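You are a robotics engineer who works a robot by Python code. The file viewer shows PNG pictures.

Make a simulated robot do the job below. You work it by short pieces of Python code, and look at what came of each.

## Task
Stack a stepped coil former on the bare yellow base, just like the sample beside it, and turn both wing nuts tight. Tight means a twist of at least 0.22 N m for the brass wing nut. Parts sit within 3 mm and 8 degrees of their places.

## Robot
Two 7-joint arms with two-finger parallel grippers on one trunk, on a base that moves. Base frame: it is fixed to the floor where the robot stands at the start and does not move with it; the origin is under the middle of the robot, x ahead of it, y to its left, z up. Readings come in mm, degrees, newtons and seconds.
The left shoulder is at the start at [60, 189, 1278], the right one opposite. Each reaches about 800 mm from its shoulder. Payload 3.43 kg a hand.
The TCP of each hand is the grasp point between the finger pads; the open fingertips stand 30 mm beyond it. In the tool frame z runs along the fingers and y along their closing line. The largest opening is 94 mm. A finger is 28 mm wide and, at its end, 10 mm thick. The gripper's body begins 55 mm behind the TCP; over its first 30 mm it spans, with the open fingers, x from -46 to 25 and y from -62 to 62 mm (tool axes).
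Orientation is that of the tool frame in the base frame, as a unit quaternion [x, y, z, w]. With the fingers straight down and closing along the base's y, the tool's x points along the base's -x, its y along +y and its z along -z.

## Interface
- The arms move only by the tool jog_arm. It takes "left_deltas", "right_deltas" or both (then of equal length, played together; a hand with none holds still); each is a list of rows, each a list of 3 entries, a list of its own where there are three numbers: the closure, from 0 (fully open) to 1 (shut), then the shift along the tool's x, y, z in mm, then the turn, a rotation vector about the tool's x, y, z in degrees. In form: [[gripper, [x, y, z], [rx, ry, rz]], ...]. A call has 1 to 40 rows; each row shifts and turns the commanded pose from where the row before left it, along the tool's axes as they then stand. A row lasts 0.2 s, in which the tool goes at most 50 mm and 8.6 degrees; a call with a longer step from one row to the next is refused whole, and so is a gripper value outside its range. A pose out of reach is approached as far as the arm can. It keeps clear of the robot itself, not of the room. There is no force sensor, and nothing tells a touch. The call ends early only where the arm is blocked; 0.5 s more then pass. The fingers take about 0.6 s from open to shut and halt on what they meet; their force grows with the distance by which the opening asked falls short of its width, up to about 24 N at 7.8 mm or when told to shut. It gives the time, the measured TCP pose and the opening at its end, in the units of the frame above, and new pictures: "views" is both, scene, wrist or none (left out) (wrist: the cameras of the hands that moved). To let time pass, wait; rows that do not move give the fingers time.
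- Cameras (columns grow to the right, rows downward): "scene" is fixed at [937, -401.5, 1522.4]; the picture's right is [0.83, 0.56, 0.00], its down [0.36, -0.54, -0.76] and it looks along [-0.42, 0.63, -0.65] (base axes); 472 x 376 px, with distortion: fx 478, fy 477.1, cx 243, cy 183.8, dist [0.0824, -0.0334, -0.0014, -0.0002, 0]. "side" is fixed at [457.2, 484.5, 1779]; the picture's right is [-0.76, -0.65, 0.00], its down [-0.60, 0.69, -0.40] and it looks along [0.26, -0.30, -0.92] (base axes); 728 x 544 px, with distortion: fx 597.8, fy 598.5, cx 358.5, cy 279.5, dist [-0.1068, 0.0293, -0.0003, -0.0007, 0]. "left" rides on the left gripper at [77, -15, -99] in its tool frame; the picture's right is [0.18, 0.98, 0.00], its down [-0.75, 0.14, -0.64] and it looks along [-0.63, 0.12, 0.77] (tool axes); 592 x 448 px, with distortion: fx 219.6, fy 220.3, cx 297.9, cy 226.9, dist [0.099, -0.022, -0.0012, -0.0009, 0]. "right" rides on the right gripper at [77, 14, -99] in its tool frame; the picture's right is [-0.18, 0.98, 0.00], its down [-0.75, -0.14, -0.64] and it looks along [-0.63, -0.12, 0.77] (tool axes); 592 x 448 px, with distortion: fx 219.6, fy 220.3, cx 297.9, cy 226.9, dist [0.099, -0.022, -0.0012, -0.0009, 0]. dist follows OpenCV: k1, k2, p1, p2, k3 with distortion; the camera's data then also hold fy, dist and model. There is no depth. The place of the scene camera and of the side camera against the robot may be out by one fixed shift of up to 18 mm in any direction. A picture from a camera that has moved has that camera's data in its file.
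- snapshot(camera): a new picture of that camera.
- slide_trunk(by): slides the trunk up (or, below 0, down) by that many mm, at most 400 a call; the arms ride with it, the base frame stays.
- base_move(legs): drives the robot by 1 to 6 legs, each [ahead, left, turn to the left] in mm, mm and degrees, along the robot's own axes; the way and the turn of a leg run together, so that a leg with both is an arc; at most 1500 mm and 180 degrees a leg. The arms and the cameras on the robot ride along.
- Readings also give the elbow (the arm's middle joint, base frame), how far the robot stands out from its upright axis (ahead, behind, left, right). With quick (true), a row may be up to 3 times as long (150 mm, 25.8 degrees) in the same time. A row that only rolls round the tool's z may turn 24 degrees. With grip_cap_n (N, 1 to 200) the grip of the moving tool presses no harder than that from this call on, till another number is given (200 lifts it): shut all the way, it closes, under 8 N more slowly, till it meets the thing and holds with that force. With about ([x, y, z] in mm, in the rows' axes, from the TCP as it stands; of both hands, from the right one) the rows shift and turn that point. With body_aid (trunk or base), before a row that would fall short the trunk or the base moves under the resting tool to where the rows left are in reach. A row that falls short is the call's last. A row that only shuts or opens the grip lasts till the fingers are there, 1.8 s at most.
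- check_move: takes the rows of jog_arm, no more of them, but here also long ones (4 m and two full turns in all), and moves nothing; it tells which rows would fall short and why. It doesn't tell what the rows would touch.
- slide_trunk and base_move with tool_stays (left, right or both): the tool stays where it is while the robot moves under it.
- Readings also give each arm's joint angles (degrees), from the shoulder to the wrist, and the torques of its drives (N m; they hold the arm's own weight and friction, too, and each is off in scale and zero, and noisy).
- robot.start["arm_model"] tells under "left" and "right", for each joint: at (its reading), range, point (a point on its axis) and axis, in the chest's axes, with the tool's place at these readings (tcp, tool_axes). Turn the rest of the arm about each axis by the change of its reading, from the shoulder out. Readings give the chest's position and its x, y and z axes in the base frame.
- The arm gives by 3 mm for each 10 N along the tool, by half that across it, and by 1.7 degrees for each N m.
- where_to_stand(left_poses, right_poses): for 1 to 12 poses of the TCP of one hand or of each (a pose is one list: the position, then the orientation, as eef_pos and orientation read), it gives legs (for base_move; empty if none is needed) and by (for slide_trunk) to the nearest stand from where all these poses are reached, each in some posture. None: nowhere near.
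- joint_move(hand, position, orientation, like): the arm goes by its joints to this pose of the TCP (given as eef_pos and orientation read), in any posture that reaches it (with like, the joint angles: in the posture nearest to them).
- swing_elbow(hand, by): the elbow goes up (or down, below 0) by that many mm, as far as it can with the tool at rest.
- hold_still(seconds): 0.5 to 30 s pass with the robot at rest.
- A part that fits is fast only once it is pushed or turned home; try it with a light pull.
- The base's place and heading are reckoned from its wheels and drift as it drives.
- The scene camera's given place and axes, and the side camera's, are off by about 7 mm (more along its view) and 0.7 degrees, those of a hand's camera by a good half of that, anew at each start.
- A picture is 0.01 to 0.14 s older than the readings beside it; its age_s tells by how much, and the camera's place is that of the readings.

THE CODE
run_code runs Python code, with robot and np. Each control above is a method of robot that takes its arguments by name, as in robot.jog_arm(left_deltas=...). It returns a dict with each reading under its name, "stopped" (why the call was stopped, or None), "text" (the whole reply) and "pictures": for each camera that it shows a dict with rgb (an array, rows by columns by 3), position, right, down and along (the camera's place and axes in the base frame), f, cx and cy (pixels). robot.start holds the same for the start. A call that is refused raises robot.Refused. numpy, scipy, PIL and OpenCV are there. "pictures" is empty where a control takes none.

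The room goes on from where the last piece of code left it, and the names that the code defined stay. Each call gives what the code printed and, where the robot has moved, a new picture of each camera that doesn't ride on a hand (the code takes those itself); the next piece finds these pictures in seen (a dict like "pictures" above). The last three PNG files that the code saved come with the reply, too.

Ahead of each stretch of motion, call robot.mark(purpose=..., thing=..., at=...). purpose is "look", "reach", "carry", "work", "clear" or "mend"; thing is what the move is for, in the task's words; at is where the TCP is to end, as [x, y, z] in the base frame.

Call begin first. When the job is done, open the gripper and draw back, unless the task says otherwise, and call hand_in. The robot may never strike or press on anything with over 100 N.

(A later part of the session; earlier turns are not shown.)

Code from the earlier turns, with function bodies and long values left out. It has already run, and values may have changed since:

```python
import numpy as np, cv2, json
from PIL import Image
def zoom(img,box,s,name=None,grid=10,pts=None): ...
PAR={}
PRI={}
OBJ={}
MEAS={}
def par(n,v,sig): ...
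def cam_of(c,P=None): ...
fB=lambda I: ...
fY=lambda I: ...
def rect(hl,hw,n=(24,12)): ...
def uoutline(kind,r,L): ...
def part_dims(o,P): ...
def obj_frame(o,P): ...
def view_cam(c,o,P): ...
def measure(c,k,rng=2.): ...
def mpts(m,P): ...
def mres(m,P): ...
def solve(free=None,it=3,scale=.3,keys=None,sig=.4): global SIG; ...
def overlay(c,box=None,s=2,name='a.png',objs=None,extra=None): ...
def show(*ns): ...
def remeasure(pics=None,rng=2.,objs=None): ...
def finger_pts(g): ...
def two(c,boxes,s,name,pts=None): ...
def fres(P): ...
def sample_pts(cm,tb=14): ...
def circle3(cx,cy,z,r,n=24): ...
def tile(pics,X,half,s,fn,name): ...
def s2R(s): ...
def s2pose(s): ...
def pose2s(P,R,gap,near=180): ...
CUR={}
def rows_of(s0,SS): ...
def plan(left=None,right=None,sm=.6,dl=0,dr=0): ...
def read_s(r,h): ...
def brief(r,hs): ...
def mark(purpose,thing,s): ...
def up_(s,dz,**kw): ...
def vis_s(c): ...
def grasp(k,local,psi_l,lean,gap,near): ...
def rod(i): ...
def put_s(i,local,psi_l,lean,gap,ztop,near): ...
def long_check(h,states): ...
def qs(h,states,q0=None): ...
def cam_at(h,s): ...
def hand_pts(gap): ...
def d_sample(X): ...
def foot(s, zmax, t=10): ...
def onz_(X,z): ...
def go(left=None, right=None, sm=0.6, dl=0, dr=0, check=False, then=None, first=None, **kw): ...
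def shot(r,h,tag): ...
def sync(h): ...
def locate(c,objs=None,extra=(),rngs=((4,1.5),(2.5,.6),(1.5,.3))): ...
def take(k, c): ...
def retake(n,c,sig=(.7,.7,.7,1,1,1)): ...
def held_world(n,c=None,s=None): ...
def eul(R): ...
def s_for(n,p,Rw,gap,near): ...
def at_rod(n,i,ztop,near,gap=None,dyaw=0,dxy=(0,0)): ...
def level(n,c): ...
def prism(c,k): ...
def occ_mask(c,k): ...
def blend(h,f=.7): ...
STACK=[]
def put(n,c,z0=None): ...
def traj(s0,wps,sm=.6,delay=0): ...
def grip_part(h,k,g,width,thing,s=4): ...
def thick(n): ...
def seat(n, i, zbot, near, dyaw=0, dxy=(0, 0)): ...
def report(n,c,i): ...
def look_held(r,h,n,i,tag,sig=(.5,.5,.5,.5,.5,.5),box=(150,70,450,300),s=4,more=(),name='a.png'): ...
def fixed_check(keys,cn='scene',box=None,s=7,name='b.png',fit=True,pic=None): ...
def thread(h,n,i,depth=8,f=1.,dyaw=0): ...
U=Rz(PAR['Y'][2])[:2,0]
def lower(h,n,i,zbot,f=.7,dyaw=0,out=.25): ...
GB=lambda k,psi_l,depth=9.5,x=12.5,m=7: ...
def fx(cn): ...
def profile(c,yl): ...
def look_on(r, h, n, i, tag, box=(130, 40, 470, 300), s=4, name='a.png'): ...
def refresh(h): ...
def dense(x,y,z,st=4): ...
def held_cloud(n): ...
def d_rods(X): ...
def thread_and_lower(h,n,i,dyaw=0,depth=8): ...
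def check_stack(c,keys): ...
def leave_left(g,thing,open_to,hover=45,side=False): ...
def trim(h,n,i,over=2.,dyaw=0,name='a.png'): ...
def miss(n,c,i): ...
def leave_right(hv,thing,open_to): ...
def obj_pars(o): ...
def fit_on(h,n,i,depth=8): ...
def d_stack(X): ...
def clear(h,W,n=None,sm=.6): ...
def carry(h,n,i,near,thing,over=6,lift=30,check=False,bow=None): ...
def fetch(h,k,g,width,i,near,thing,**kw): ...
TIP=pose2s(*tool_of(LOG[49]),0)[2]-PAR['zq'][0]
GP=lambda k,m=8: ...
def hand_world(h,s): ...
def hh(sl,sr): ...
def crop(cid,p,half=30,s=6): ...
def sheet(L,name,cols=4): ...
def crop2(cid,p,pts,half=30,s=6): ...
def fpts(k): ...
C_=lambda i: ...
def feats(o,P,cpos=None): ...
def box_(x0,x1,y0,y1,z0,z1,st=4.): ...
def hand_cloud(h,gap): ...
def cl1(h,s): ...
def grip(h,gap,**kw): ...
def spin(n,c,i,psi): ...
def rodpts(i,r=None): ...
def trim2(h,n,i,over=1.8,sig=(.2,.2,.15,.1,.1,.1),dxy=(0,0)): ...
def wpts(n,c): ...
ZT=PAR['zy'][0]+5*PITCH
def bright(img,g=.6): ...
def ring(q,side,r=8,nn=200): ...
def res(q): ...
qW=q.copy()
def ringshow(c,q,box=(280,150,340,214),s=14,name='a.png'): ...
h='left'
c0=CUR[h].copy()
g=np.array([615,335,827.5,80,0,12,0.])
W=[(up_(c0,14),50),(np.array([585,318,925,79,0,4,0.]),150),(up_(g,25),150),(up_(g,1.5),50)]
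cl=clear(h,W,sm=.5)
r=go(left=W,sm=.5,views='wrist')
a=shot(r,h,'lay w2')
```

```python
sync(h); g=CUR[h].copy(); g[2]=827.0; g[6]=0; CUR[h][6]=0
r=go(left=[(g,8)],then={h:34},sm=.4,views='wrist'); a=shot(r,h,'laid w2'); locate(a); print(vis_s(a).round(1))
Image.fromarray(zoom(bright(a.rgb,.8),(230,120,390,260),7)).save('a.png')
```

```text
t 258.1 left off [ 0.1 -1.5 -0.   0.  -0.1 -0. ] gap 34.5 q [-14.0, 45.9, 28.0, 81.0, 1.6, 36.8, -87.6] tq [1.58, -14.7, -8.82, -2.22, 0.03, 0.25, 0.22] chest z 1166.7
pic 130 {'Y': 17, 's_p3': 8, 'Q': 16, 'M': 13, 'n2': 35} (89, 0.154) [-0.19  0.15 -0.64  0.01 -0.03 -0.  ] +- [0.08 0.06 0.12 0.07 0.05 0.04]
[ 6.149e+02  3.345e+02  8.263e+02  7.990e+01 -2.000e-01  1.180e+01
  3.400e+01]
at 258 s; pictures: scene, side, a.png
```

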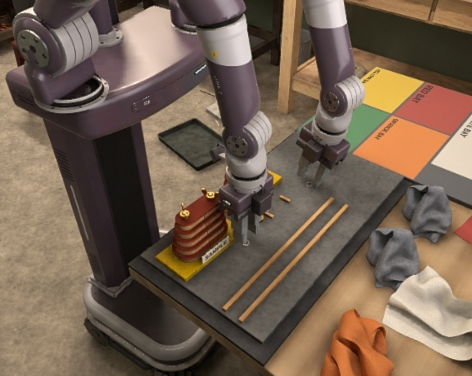

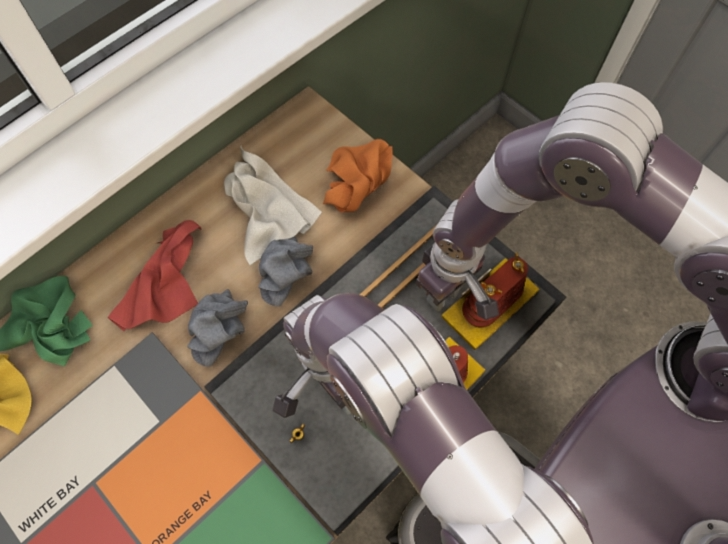

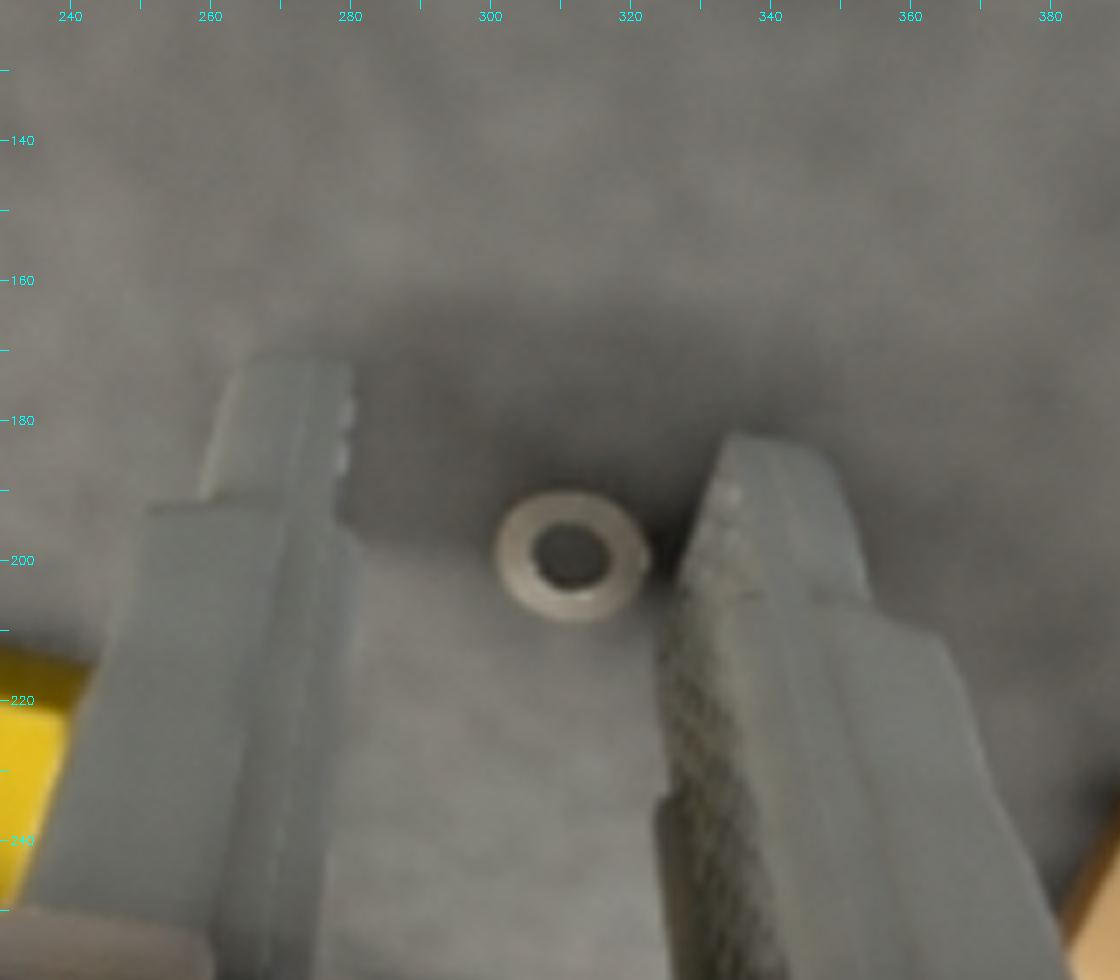

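```python
for kk in [k for k in MEAS if k[1]=='w2']: del MEAS[kk]
X=cam_of(a).onz(np.array((311.6,199.3)),PAR['zw'][0]); par('w2',[X[0],X[1],0],[3,3,.01]); OBJ['w2']['on']=True
if 'w2' not in a.objs: a.objs=list(a.objs)+['w2']
locate(a,extra=['w2']); show('w2')
sync(h); g=np.r_[PAR['w2'][:2],817.0,82,0,0,24]; CUR[h][6]=34
mark('mend','washer for the left rod',g)
r=go(left=[(up_(g,7),30,20),(g,10)],sm=.4,views='wrist'); a=shot(r,h,'at w2'); locate(a); print('hand',vis_s(a).round(2),(vis_s(a)-CUR[h])[:6].round(2))
overlay(a,(240,140,370,250),9,'a.png')
```

```text
pic 130 {'Y': 17, 's_p3': 8, 'Q': 16, 'M': 13, 'n2': 35, 'w2': 52} (141, 0.135) [-0.18  0.15 -0.64  0.01 -0.03 -0.  ] +- [0.08 0.06 0.12 0.07 0.05 0.04]
w2 [619.58 326.04  -0.  ] +- [0.11 0.11 0.01]
t 260.9 left off [-1.8 -0.   1.4  0.2  0.1  0.4] gap 23.4 q [-15.7, 39.8, 34.0, 87.9, -0.1, 18.5, -82.0] tq [1.31, -13.51, -9.27, -1.22, 0.12, 0.16, 0.13] chest z 1166.7
pic 131 {'Y': 20, 'Q': 23, 'M': 19, 'w2': 52, 'n2': 14} (128, 0.163) [ 0.45 -0.25 -0.11 -0.02 -0.05  0.03] +- [0.06 0.07 0.1  0.07 0.04 0.04]
hand [6.1907e+02 3.2629e+02 8.1774e+02 8.2240e+01 1.3000e-01 3.2000e-01
 2.4000e+01] [-0.51  0.25  0.74  0.24  0.13  0.32]
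at 261 s; pictures: scene, side, a.png
```

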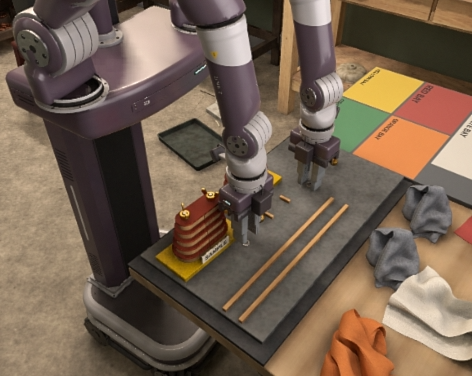

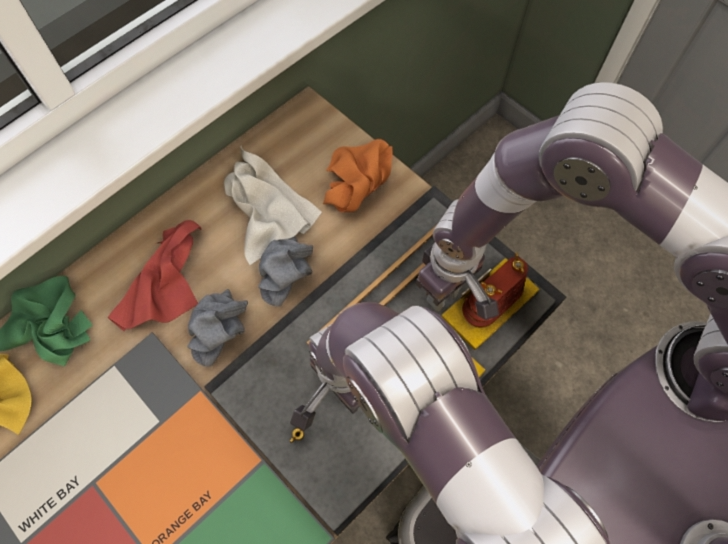

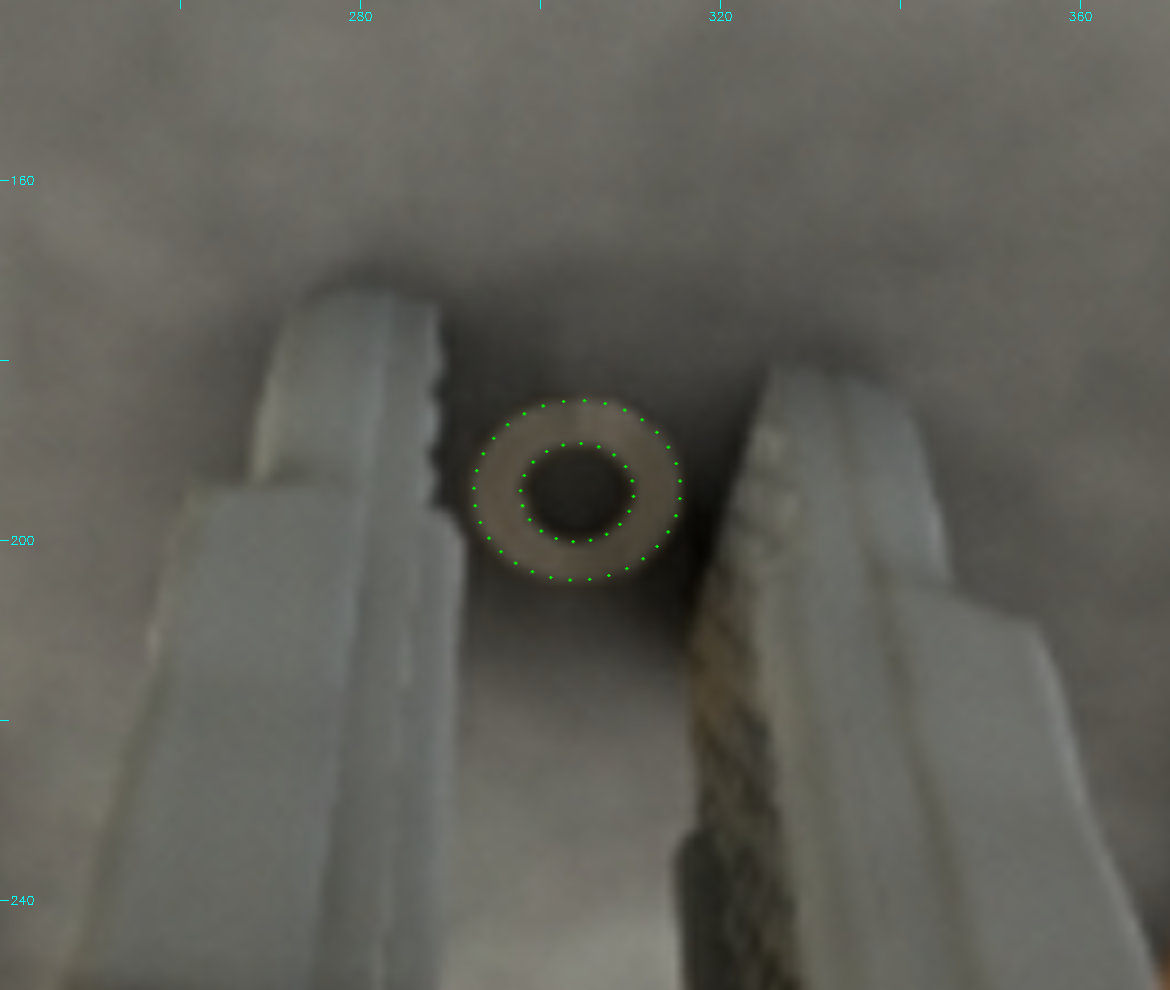

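```python
r=grip('left',10,grip_cap_n=5); a=shot(r,'left','grip w2')
n=take('w2',a); PRI[n]=(PAR[n].copy(),np.array([2,2,.3,.5,2,2])); locate(a,extra=[n]); p,R=held_world(n,a); print(p.round(2),eul(R).round(1),PAR[n].round(2),vis_s(a).round(2))
overlay(a,(260,160,350,230),12,'a.png')
```

```text
t 262.0 gap 14.6 tq [1.33, -13.61, -9.05, -1.38, 0.0, 0.14, 0.2] None
pic 132 {'Y': 20, 'Q': 27, 'M': 19, 'n2': 14, 'h_w2_132': 24} (104, 0.179) [ 0.03  0.21 -0.41 -0.01 -0.02  0.02] +- [0.09 0.1  0.11 0.07 0.05 0.05]
[618.98 325.49 816.7 ] [ 0.   0.  -0.5] [-5.600e-01  1.000e-02  3.109e+01 -0.000e+00 -4.500e-01 -0.000e+00] [ 6.1905e+02  3.2604e+02  8.1779e+02  8.2250e+01  8.0000e-02 -5.0000e-02
  1.0000e+01]
at 262 s; pictures: scene, side, a.png
```

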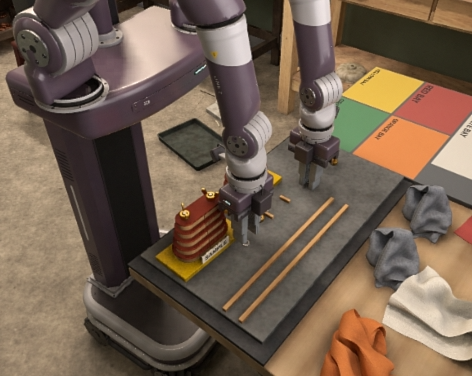

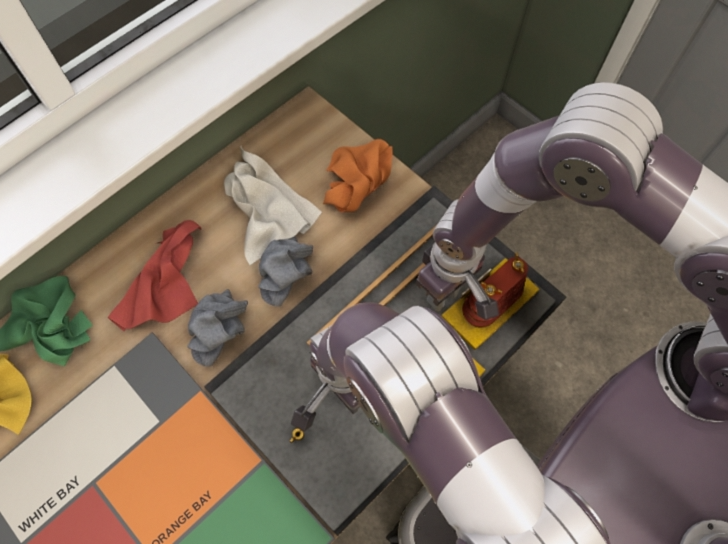

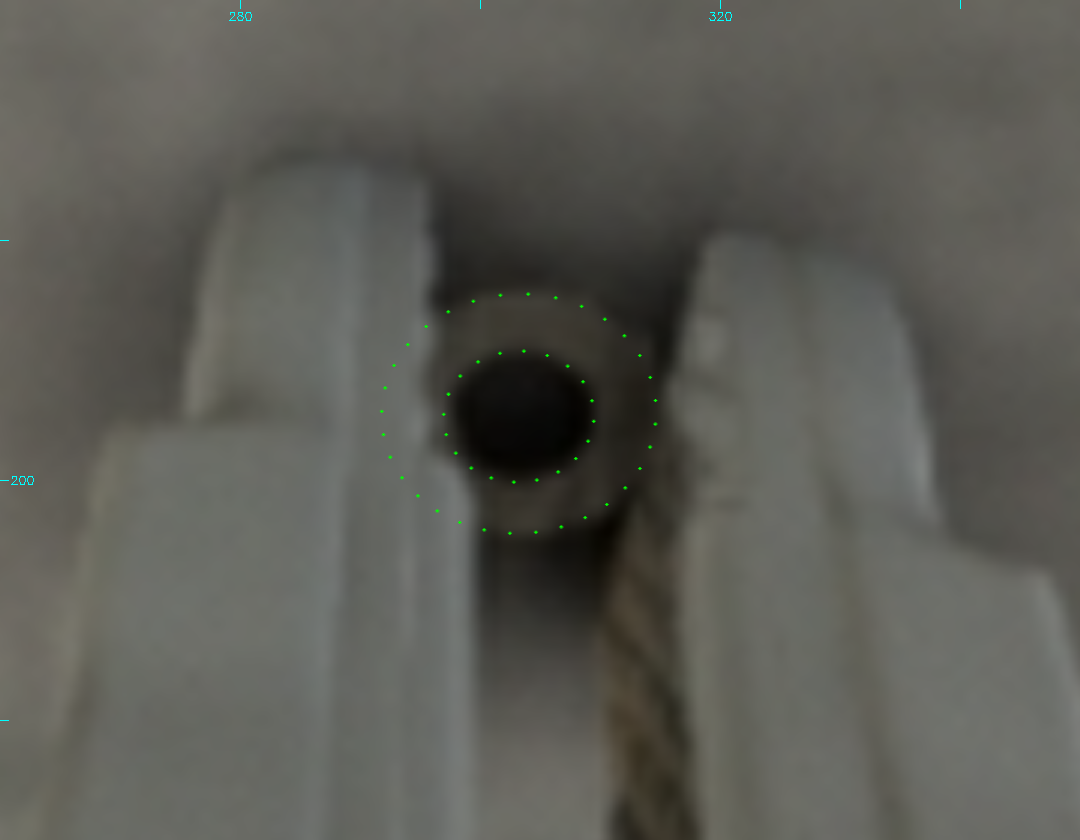

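```python
PAR[n][1]=.35; PAR[n][2]=31.0; spin(n,a,1,85)
r=carry('left',n,1,85,'washer for the left rod',over=5,lift=25)
a=shot(r,'left','over rod w2'); locate(a); report(n,a,1)
def wview(c,n,i,z=930,name='a.png'):
    def one(pts):
        cc=cam_of(c); uv=cc.proj(np.r_[rod(i)[:2],z]); u,v=int(round(uv[0])),int(round(uv[1]))
        return zoom(bright(c.rgb,.6),(u-18,v-18,u+18,v+18),18,grid=2,pts=None if pts is None else cc.proj(pts))
    Image.fromarray(np.hstack([one(np.r_[wpts(n,c),rodpts(i)[:24]]),one(None)])).save(name)
wview(a,n,1)
```

```text
[ 5.192e+02  2.592e+02  9.376e+02  8.500e+01  1.000e-01 -1.000e-01
  1.000e+01]
via 0.55 clearance rods, sample, stack [ 14.1 146.6  23.1]
t 264.5 left off [ 0.2  0.2 -0.8 -0.   0.1  0.1] gap 14.6 q [-32.5, 12.9, 33.2, 109.5, -0.2, 24.4, -62.3] tq [1.88, -10.09, -7.83, -1.53, 0.14, 0.06, 0.2] chest z 1167.5
pic 133 {'Y': 44, 's_p3': 9, 's_p1': 8, 'Q': 122, 'M': 43, 's_p5': 16, 's_p2': 15, 's_p4': 19, 'h_w2_132': 9} (276, 0.12) [-0.44 -0.3   0.9   0.01  0.02  0.  ] +- [0.17 0.16 0.24 0.06 0.06 0.04]
  hole-rod1 [0.38 0.15] over tip 5.34 over base 109.78
  ypr [ 0.04  0.04 -0.15] in hand [-0.56  0.35 31.    0.    0.    0.  ] hand off [0.39 0.15 0.35 0.04 0.04 0.15]
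at 265 s; pictures: scene, side, a.png
```

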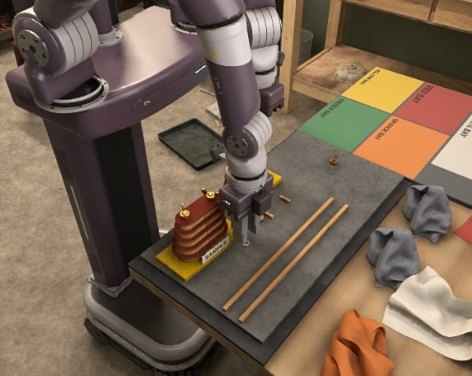

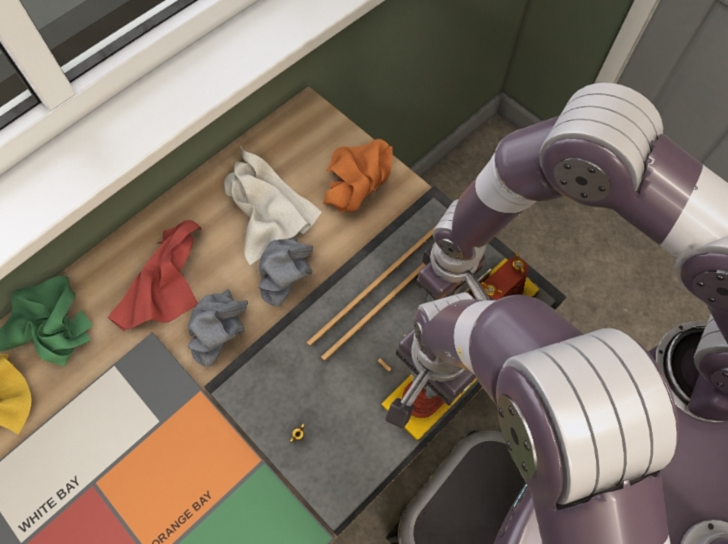

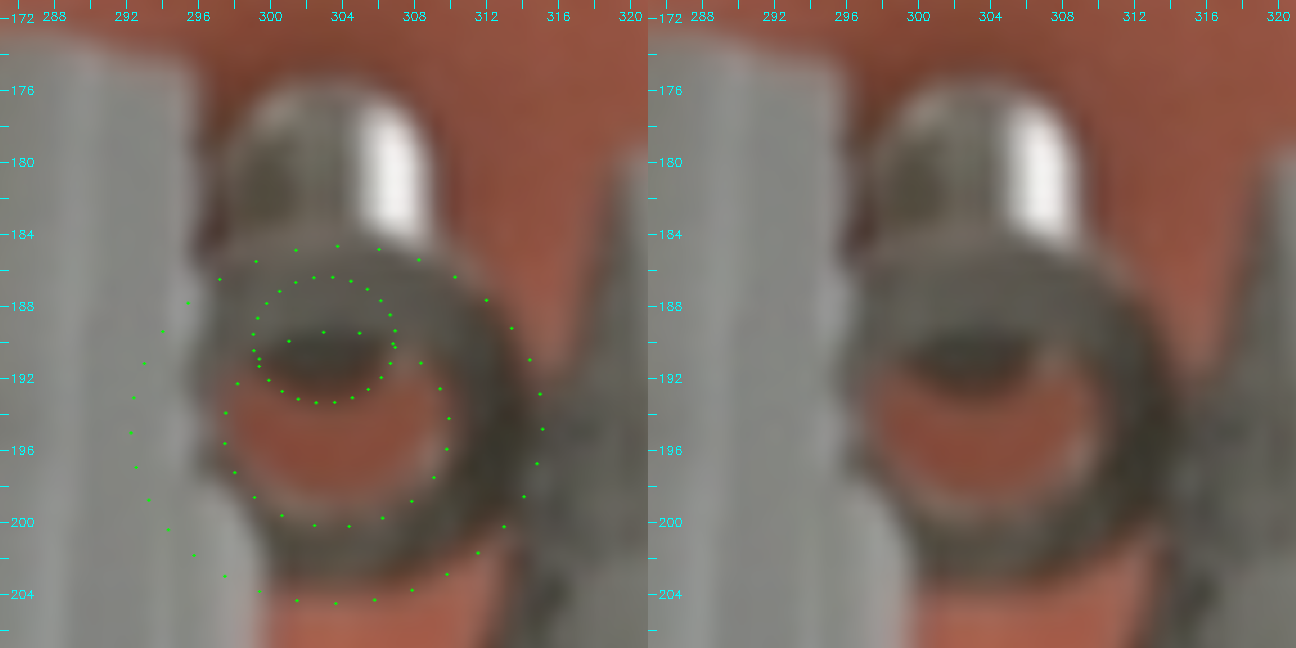

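```python
h='left'; sync(h); H=seat(n,1,PAR['rod'][2],CUR[h][3],0,(0,0))
r=go(left=[(up_(H,2),8),(up_(H,-4),8)],sm=.4,views='wrist')
a=shot(r,h,'on rod w2'); locate(a); report(n,a,1); wview(a,n,1)
```

```text
t 266.5 left off [-1.1  0.2  1.  -0.  -0.1  0.1] gap 14.7 q [-32.4, 13.8, 34.1, 109.3, -0.1, 22.7, -62.6] tq [1.84, -9.09, -7.67, -1.3, -0.12, 0.06, 0.2] chest z 1167.5
pic 134 {'Y': 44, 's_p3': 10, 'Q': 118, 'M': 41, 's_p5': 16, 's_p2': 9, 's_p4': 11, 'h_w2_132': 8} (249, 0.111) [ 0.08  0.17  0.42 -0.01  0.01  0.02] +- [0.17 0.16 0.23 0.06 0.06 0.05]
  hole-rod1 [-0.33  0.61] over tip -3.19 over base 101.25
  ypr [-0.01 -0.05 -0.12] in hand [-0.56  0.35 31.    0.    0.    0.  ] hand off [-0.32  0.61  0.81 -0.01 -0.05  0.12]
at 267 s; pictures: scene, side, a.png
```

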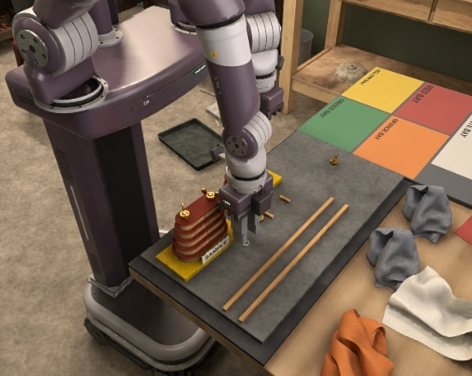

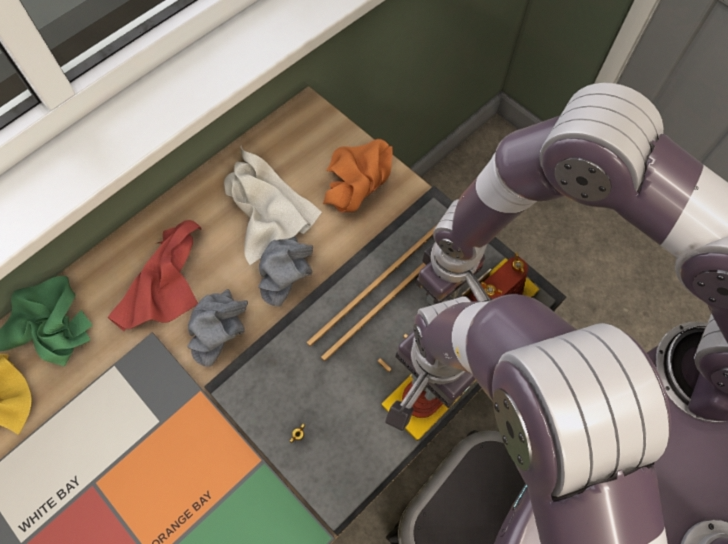

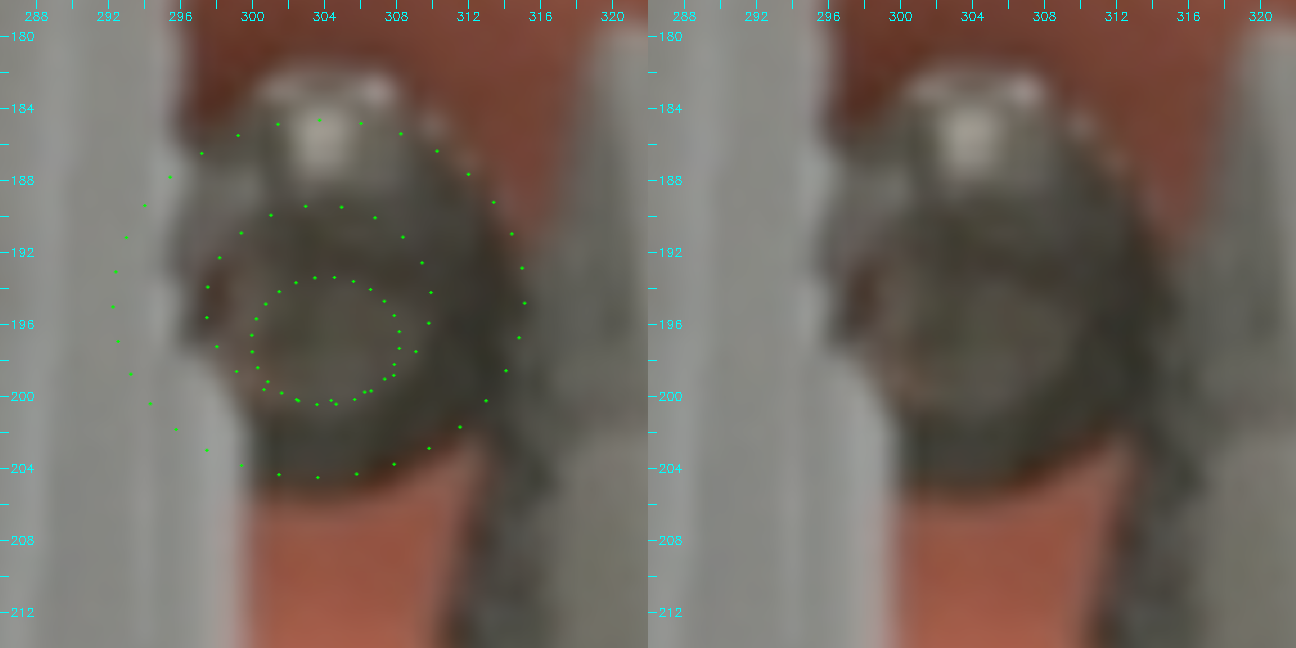

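```python
h='left'; sync(h); H=seat(n,1,PAR['rod'][2],CUR[h][3],0,-.55*U)
r=go(left=[(up_(H,-3.2),3),(up_(H,-5),4)],sm=.4,views='wrist')
a=shot(r,h,'on rod w2'); locate(a); report(n,a,1); wview(a,n,1)
```

```text
t 268.0 left off [-0.5 -1.7 -0.4 -0.  -0.1  0.1] gap 14.6 q [-32.6, 14.4, 34.2, 108.9, -0.1, 22.5, -62.5] tq [1.41, -10.47, -8.47, -1.88, 0.02, 0.08, 0.21] chest z 1167.5
pic 135 {'Y': 44, 's_p3': 9, 'Q': 118, 'M': 43, 's_p5': 16, 's_p2': 14, 's_p4': 10, 'h_w2_132': 10} (254, 0.113) [-0.13  0.93  0.34  0.05  0.03 -0.  ] +- [0.17 0.16 0.23 0.06 0.06 0.04]
  hole-rod1 [ 0.22 -0.67] over tip -6.01 over base 98.42
  ypr [-0.01 -0.07 -0.14] in hand [-0.56  0.35 31.    0.    0.    0.  ] hand off [ 0.27 -0.12 -1.01 -0.01 -0.07  0.14]
at 268 s; pictures: scene, side, a.png
```

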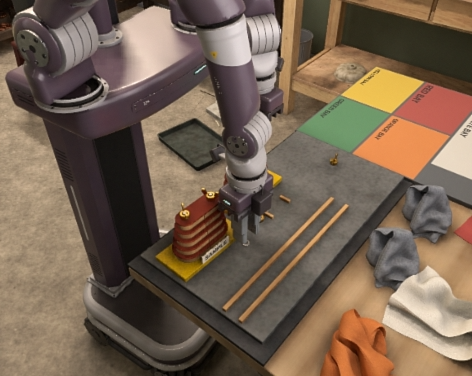

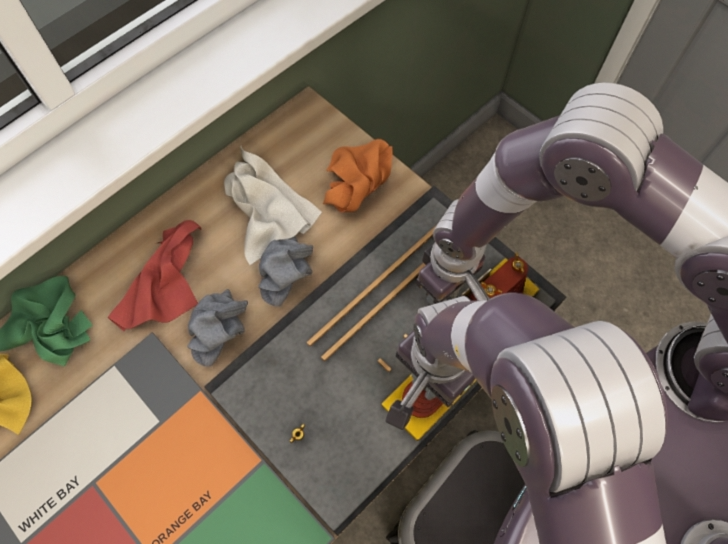

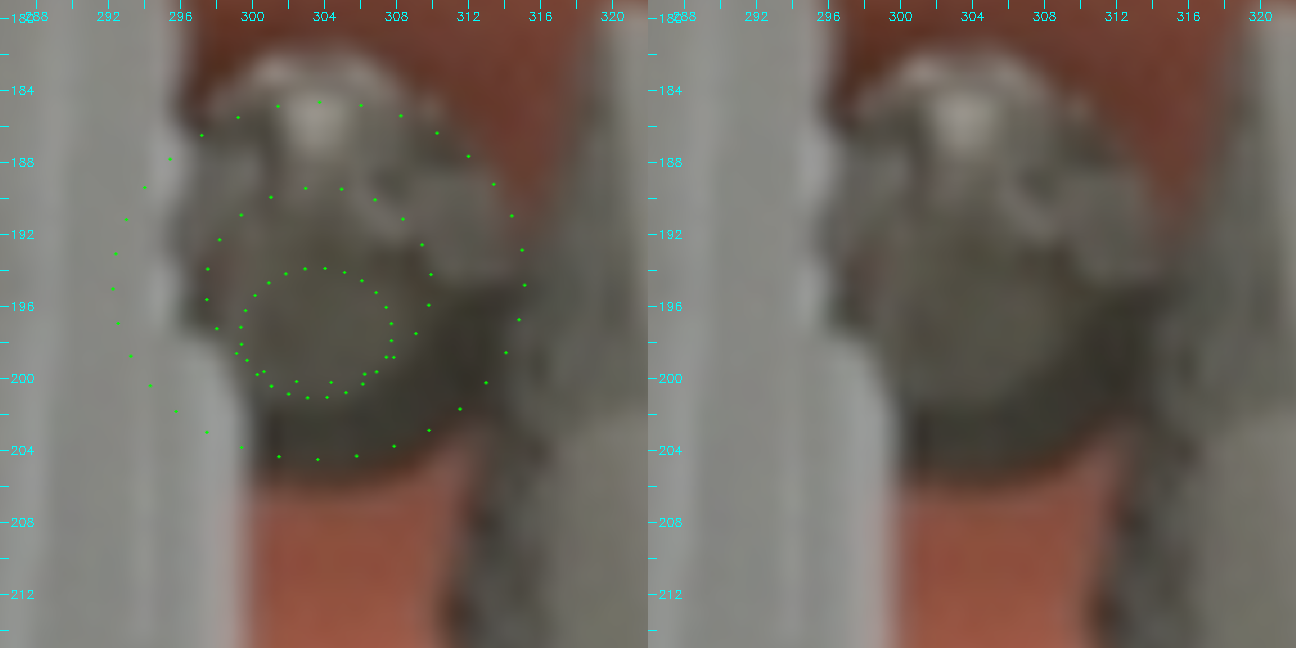

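```python
r=grip('left',21); a=shot(r,'left','released w2'); OBJ[n]['on']=False; a.objs=[k for k in a.objs if k!=n]; locate(a); print(vis_s(a).round(2))
def ringw(i,z,r=8,nn=32):
    t=np.linspace(0,2*np.pi,nn,endpoint=False); p=rod(i); return np.c_[p[0]+r*np.cos(t),p[1]+r*np.sin(t),0*t+z]
def rview(c,i,pts,z=926,half=22,s=15,name='a.png',g=.6):
    cc=cam_of(c); uv=cc.proj(np.r_[rod(i)[:2],z]); u,v=int(round(uv[0])),int(round(uv[1])); im=bright(c.rgb,g); box=(u-half,v-half,u+half,v+half)
    Image.fromarray(np.hstack([zoom(im,box,s,grid=5,pts=cc.proj(pts)),zoom(im,box,s,grid=5)])).save(name)
rview(a,1,np.r_[ringw(1,ZT+1.6),rodpts(1)[:24]])
```

```text
t 269.1 gap 21.0 tq [1.57, -10.81, -8.48, -1.34, 0.04, 0.06, 0.19] None
pic 136 {'Y': 35, 's_p3': 9, 's_p1': 8, 'Q': 115, 'M': 39, 's_p5': 14, 's_p2': 13, 's_p4': 13} (246, 0.119) [-0.07  0.59  0.19  0.01  0.02  0.03] +- [0.17 0.16 0.25 0.06 0.06 0.05]
[ 5.1968e+02  2.5798e+02  9.2735e+02  8.4990e+01  1.1000e-01 -2.0000e-01
  2.1000e+01]
at 269 s; pictures: scene, side, a.png
```

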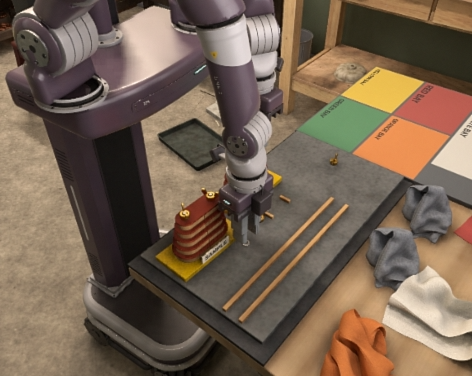

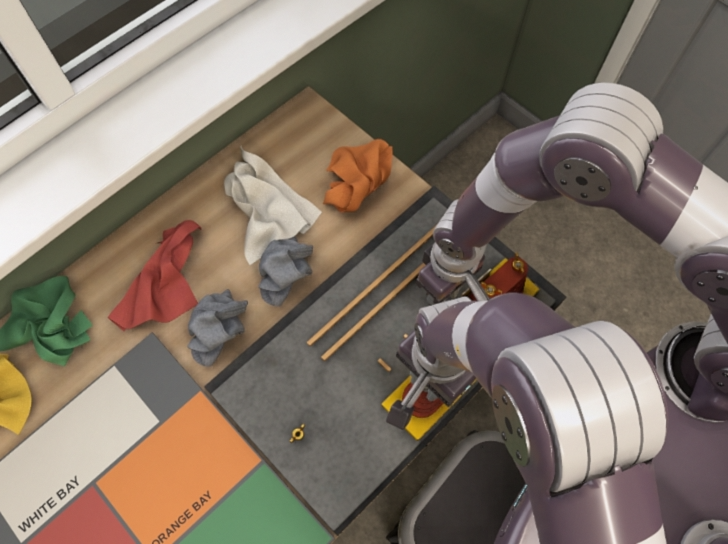

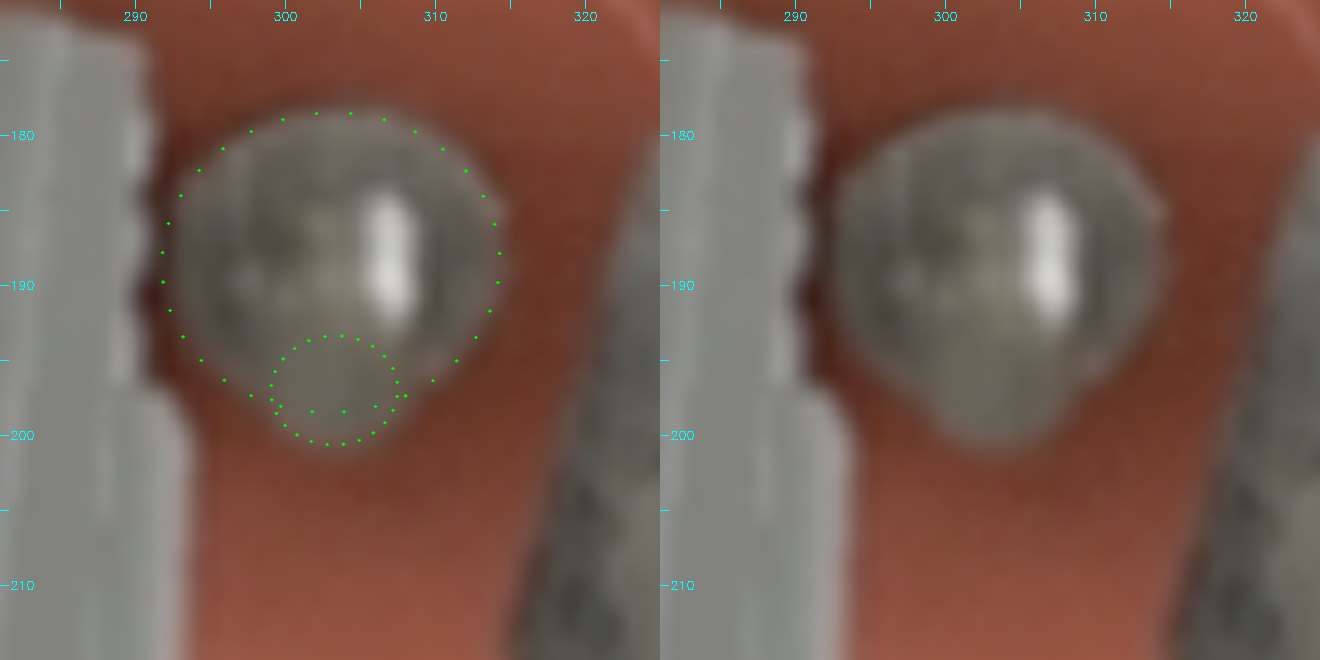

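```python
def put_w(k,i):
    m='s_'+k; par(m,[*rod(i)[:2],0],[.4,.4,.01]); par('z'+m,ZT+1.6,.3); OBJ[m]=dict(kind='w',k=5,pose=m,z='z'+m,on=False,stack=True,holes=False); STACK.append(m)
put_w('w2',1); OBJ['R']['on']=False
h='left'; sync(h); c0=CUR[h].copy(); ZN=PAR['zn'][0]+2.5+TIP
gn2=np.r_[PAR['n2'][:2],ZN,PAR['n2'][2]+180,0,0,21]; hv=up_(gn2,22)
top=up_(c0,22); mid=top+(hv-top)*.6; mid[2]=935
W=[(up_(c0,12),50),(top,100),(mid,170),(hv,130)]
cl=clear(h,W,sm=.4); print(cl[:,0].round(0)[:20],cl[:,1].min())
mark('clear','left wing nut',hv)
r=go(left=W,sm=.4,views='wrist'); a=shot(r,h,'pre n2'); locate(a); print('hand off',(vis_s(a)-CUR[h])[:6].round(2))
overlay(a,(200,90,400,260),6,'a.png')
```

```text
[ 7.  7.  8. 11. 15. 15. 15. 14. 14. 13. 13. 12. 13. 16. 19. 23. 28. 32.
 36. 40.] 131.38498319328238
t 275.0 left off [-1.4 -1.1  0.5  0.3  0.1 -0.1] gap 21.0 q [-0.8, 33.9, 33.7, 91.1, 0.5, 21.4, 94.5] tq [1.31, -13.49, -9.26, -1.42, 0.03, 0.07, 0.16] chest z 1167.5
pic 137 {'M': 32, 'n2': 71} (103, 0.271) [ 1.59  0.53  0.5  -0.   -0.04 -0.02] +- [0.11 0.16 0.24 0.08 0.07 0.07]
hand off [ 0.78 -1.45  0.31  0.22  0.2  -0.02]
at 275 s; pictures: scene, side, a.png
```

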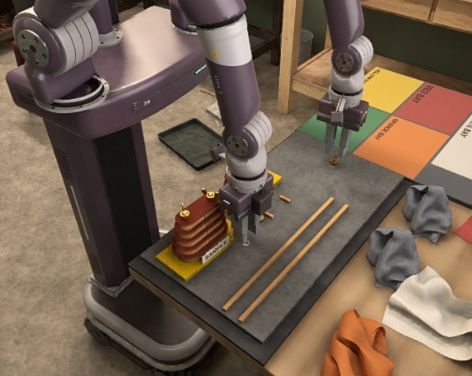

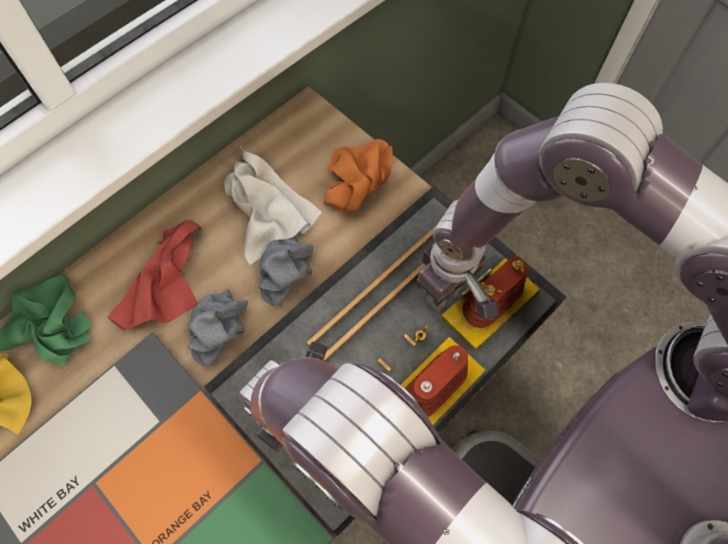

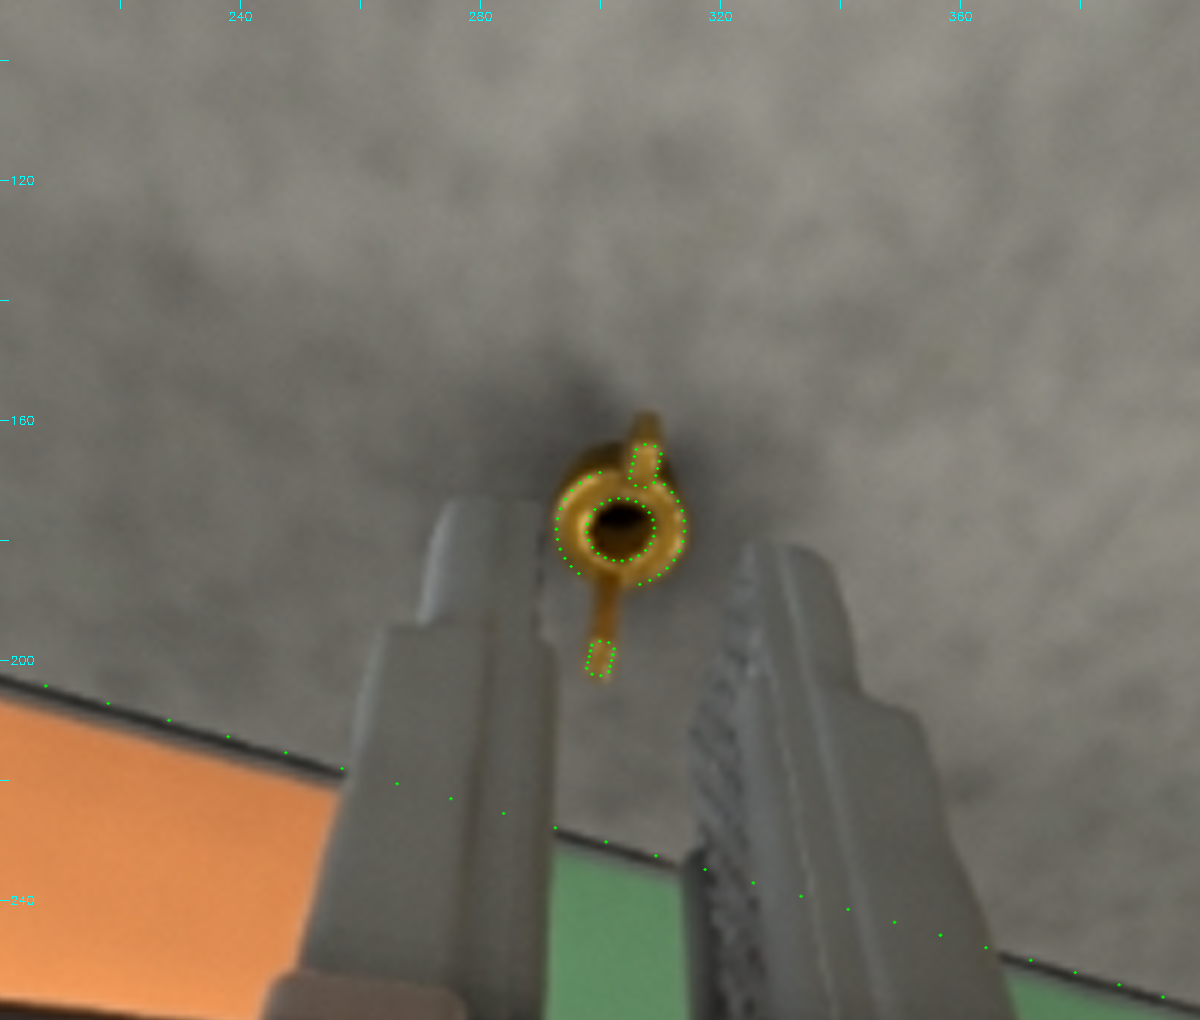

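```python
h='right'; b=refresh(h); sync(h)
gw1=np.r_[PAR['w1'][:2],817.0,171.5,0,0,24]
mark('reach','washer for the right rod',gw1)
r=go(right=[(up_(gw1,5),50),(gw1,12)],sm=.4,views='wrist'); b=shot(r,h,'at w1'); locate(b); print('hand',vis_s(b).round(2),(vis_s(b)-CUR[h])[:6].round(2))
v=vis_s(b)
if v[2]<818.1:
    r=grip(h,10,grip_cap_n=5); b=shot(r,h,'grip w1')
    m=take('w1',b); PRI[m]=(PAR[m].copy(),np.array([2,2,.3,.5,1,1])); locate(b,extra=[m]); p,R=held_world(m,b); print(p.round(2),eul(R).round(1),PAR[m].round(2),vis_s(b).round(2))
overlay(b,(250,160,340,230),12,'a.png')
```

```text
pic 138 {'Y': 21, 'SY': 31, 'ST': 39, 'Q': 69, 'w1': 52, 'n1': 78} (290, 0.148) [ 0.79 -0.36 -0.16  0.05  0.04 -0.06] +- [0.04 0.04 0.08 0.04 0.03 0.02]
t 276.5 right off [-1.  -0.3  1.4 -0.  -0.   0.4] gap 24.4 q [-8.6, 41.1, 27.4, 100.3, -1.3, 11.1, 18.5] tq [0.56, -11.83, -7.18, -2.11, -0.04, -0.01, -0.03] chest z 1166.4
pic 139 {'Y': 17, 'SY': 20, 'ST': 14, 'Q': 27, 'w1': 52, 'n1': 77} (207, 0.149) [ 0.79  0.19 -0.59  0.08  0.08 -0.08] +- [0.03 0.04 0.08 0.04 0.03 0.02]
hand [5.9934e+02 1.0285e+02 8.1788e+02 1.7131e+02 1.0000e-02 2.1000e-01
 2.4000e+01] [-0.22 -0.11  0.88 -0.19  0.01  0.21]
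t 277.7 gap 14.7 tq [0.01, -11.2, -6.29, -1.61, -0.12, -0.11, -0.02] None
pic 140 {'Y': 18, 'SY': 20, 'ST': 14, 'Q': 26, 'n1': 78, 'h_w1_140': 30} (186, 0.179) [ 0.57  0.44 -0.03 -0.01  0.1   0.03] +- [0.04 0.04 0.11 0.06 0.04 0.02]
[600.5  102.91 817.09] [ 0.  -0.1 -0.2] [-1.01 -0.1  30.85  0.11 -0.26  0.  ] [5.9952e+02 1.0315e+02 8.1794e+02 1.7182e+02 4.0000e-02 9.0000e-02
 1.0000e+01]
at 278 s; pictures: scene, side, a.png
```

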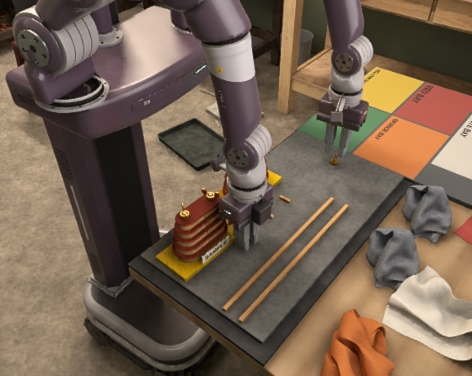

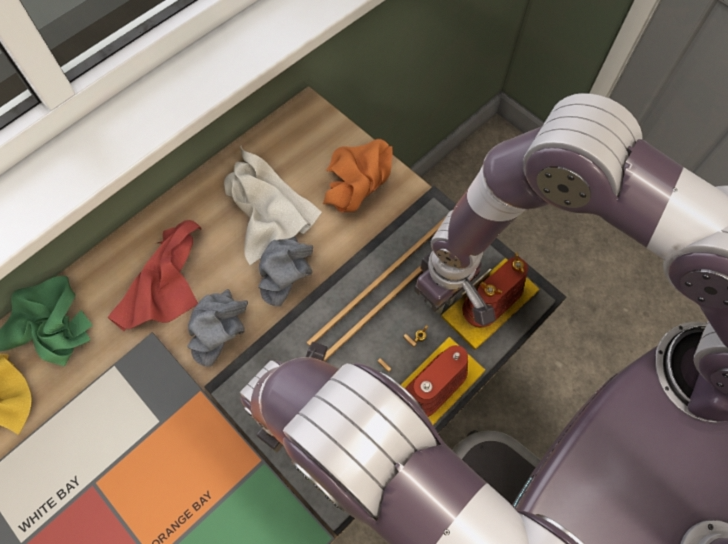

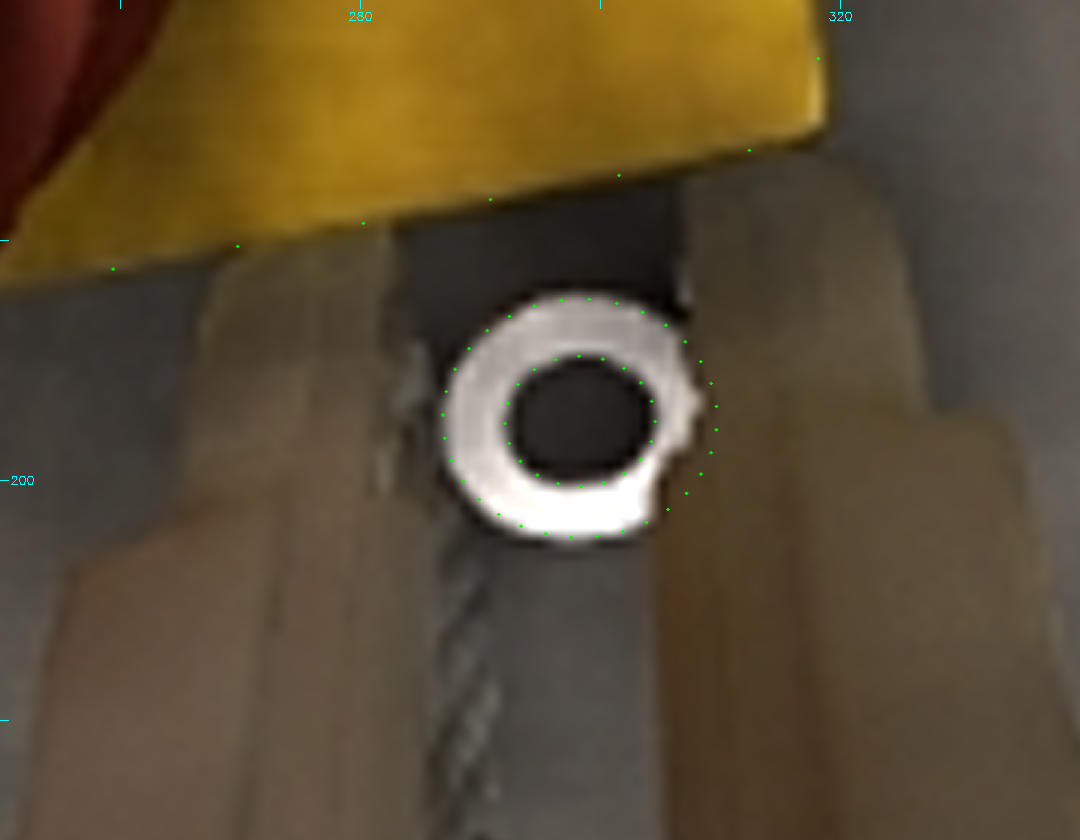

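```python
spin(m,b,0,265)
r=carry('right',m,0,265,'washer for the right rod',over=5,lift=70)
b=shot(r,'right','over rod w1'); locate(b); report(m,b,0); wview(b,m,0)
```

```text
[5.139e+02 1.938e+02 9.375e+02 2.650e+02 0.000e+00 1.000e-01 1.000e+01]
via 0.55 clearance rods, sample, stack [18.3  9.6 29.1]
t 281.9 right off [-0.   0.8 -1.1 -0.2  0.2  0.3] gap 14.7 q [-28.9, 16.2, 25.1, 119.2, -1.5, 19.3, -54.4] tq [0.18, -9.77, -7.0, -2.48, 0.02, -0.03, -0.09] chest z 1166.4
pic 141 {'Y': 41, 'SY': 22, 'ST': 8, 's_p3': 12, 's_p1': 17, 'Q': 121, 'M': 40, 's_p5': 12, 's_p2': 14, 'n1': 76, 's_p4': 21, 'h_w1_140': 13} (384, 0.117) [-0.52 -0.28 -0.08 -0.05  0.    0.03] +- [0.12 0.12 0.2  0.05 0.05 0.04]
  hole-rod0 [ 0.5  -0.17] over tip 3.34 over base 107.77
  ypr [-0.19  0.32 -0.21] in hand [-1.01 -0.1  30.85  0.    0.    0.  ] hand off [ 0.49 -0.15 -1.66 -0.19  0.32  0.21]
at 282 s; pictures: scene, side, a.png
```

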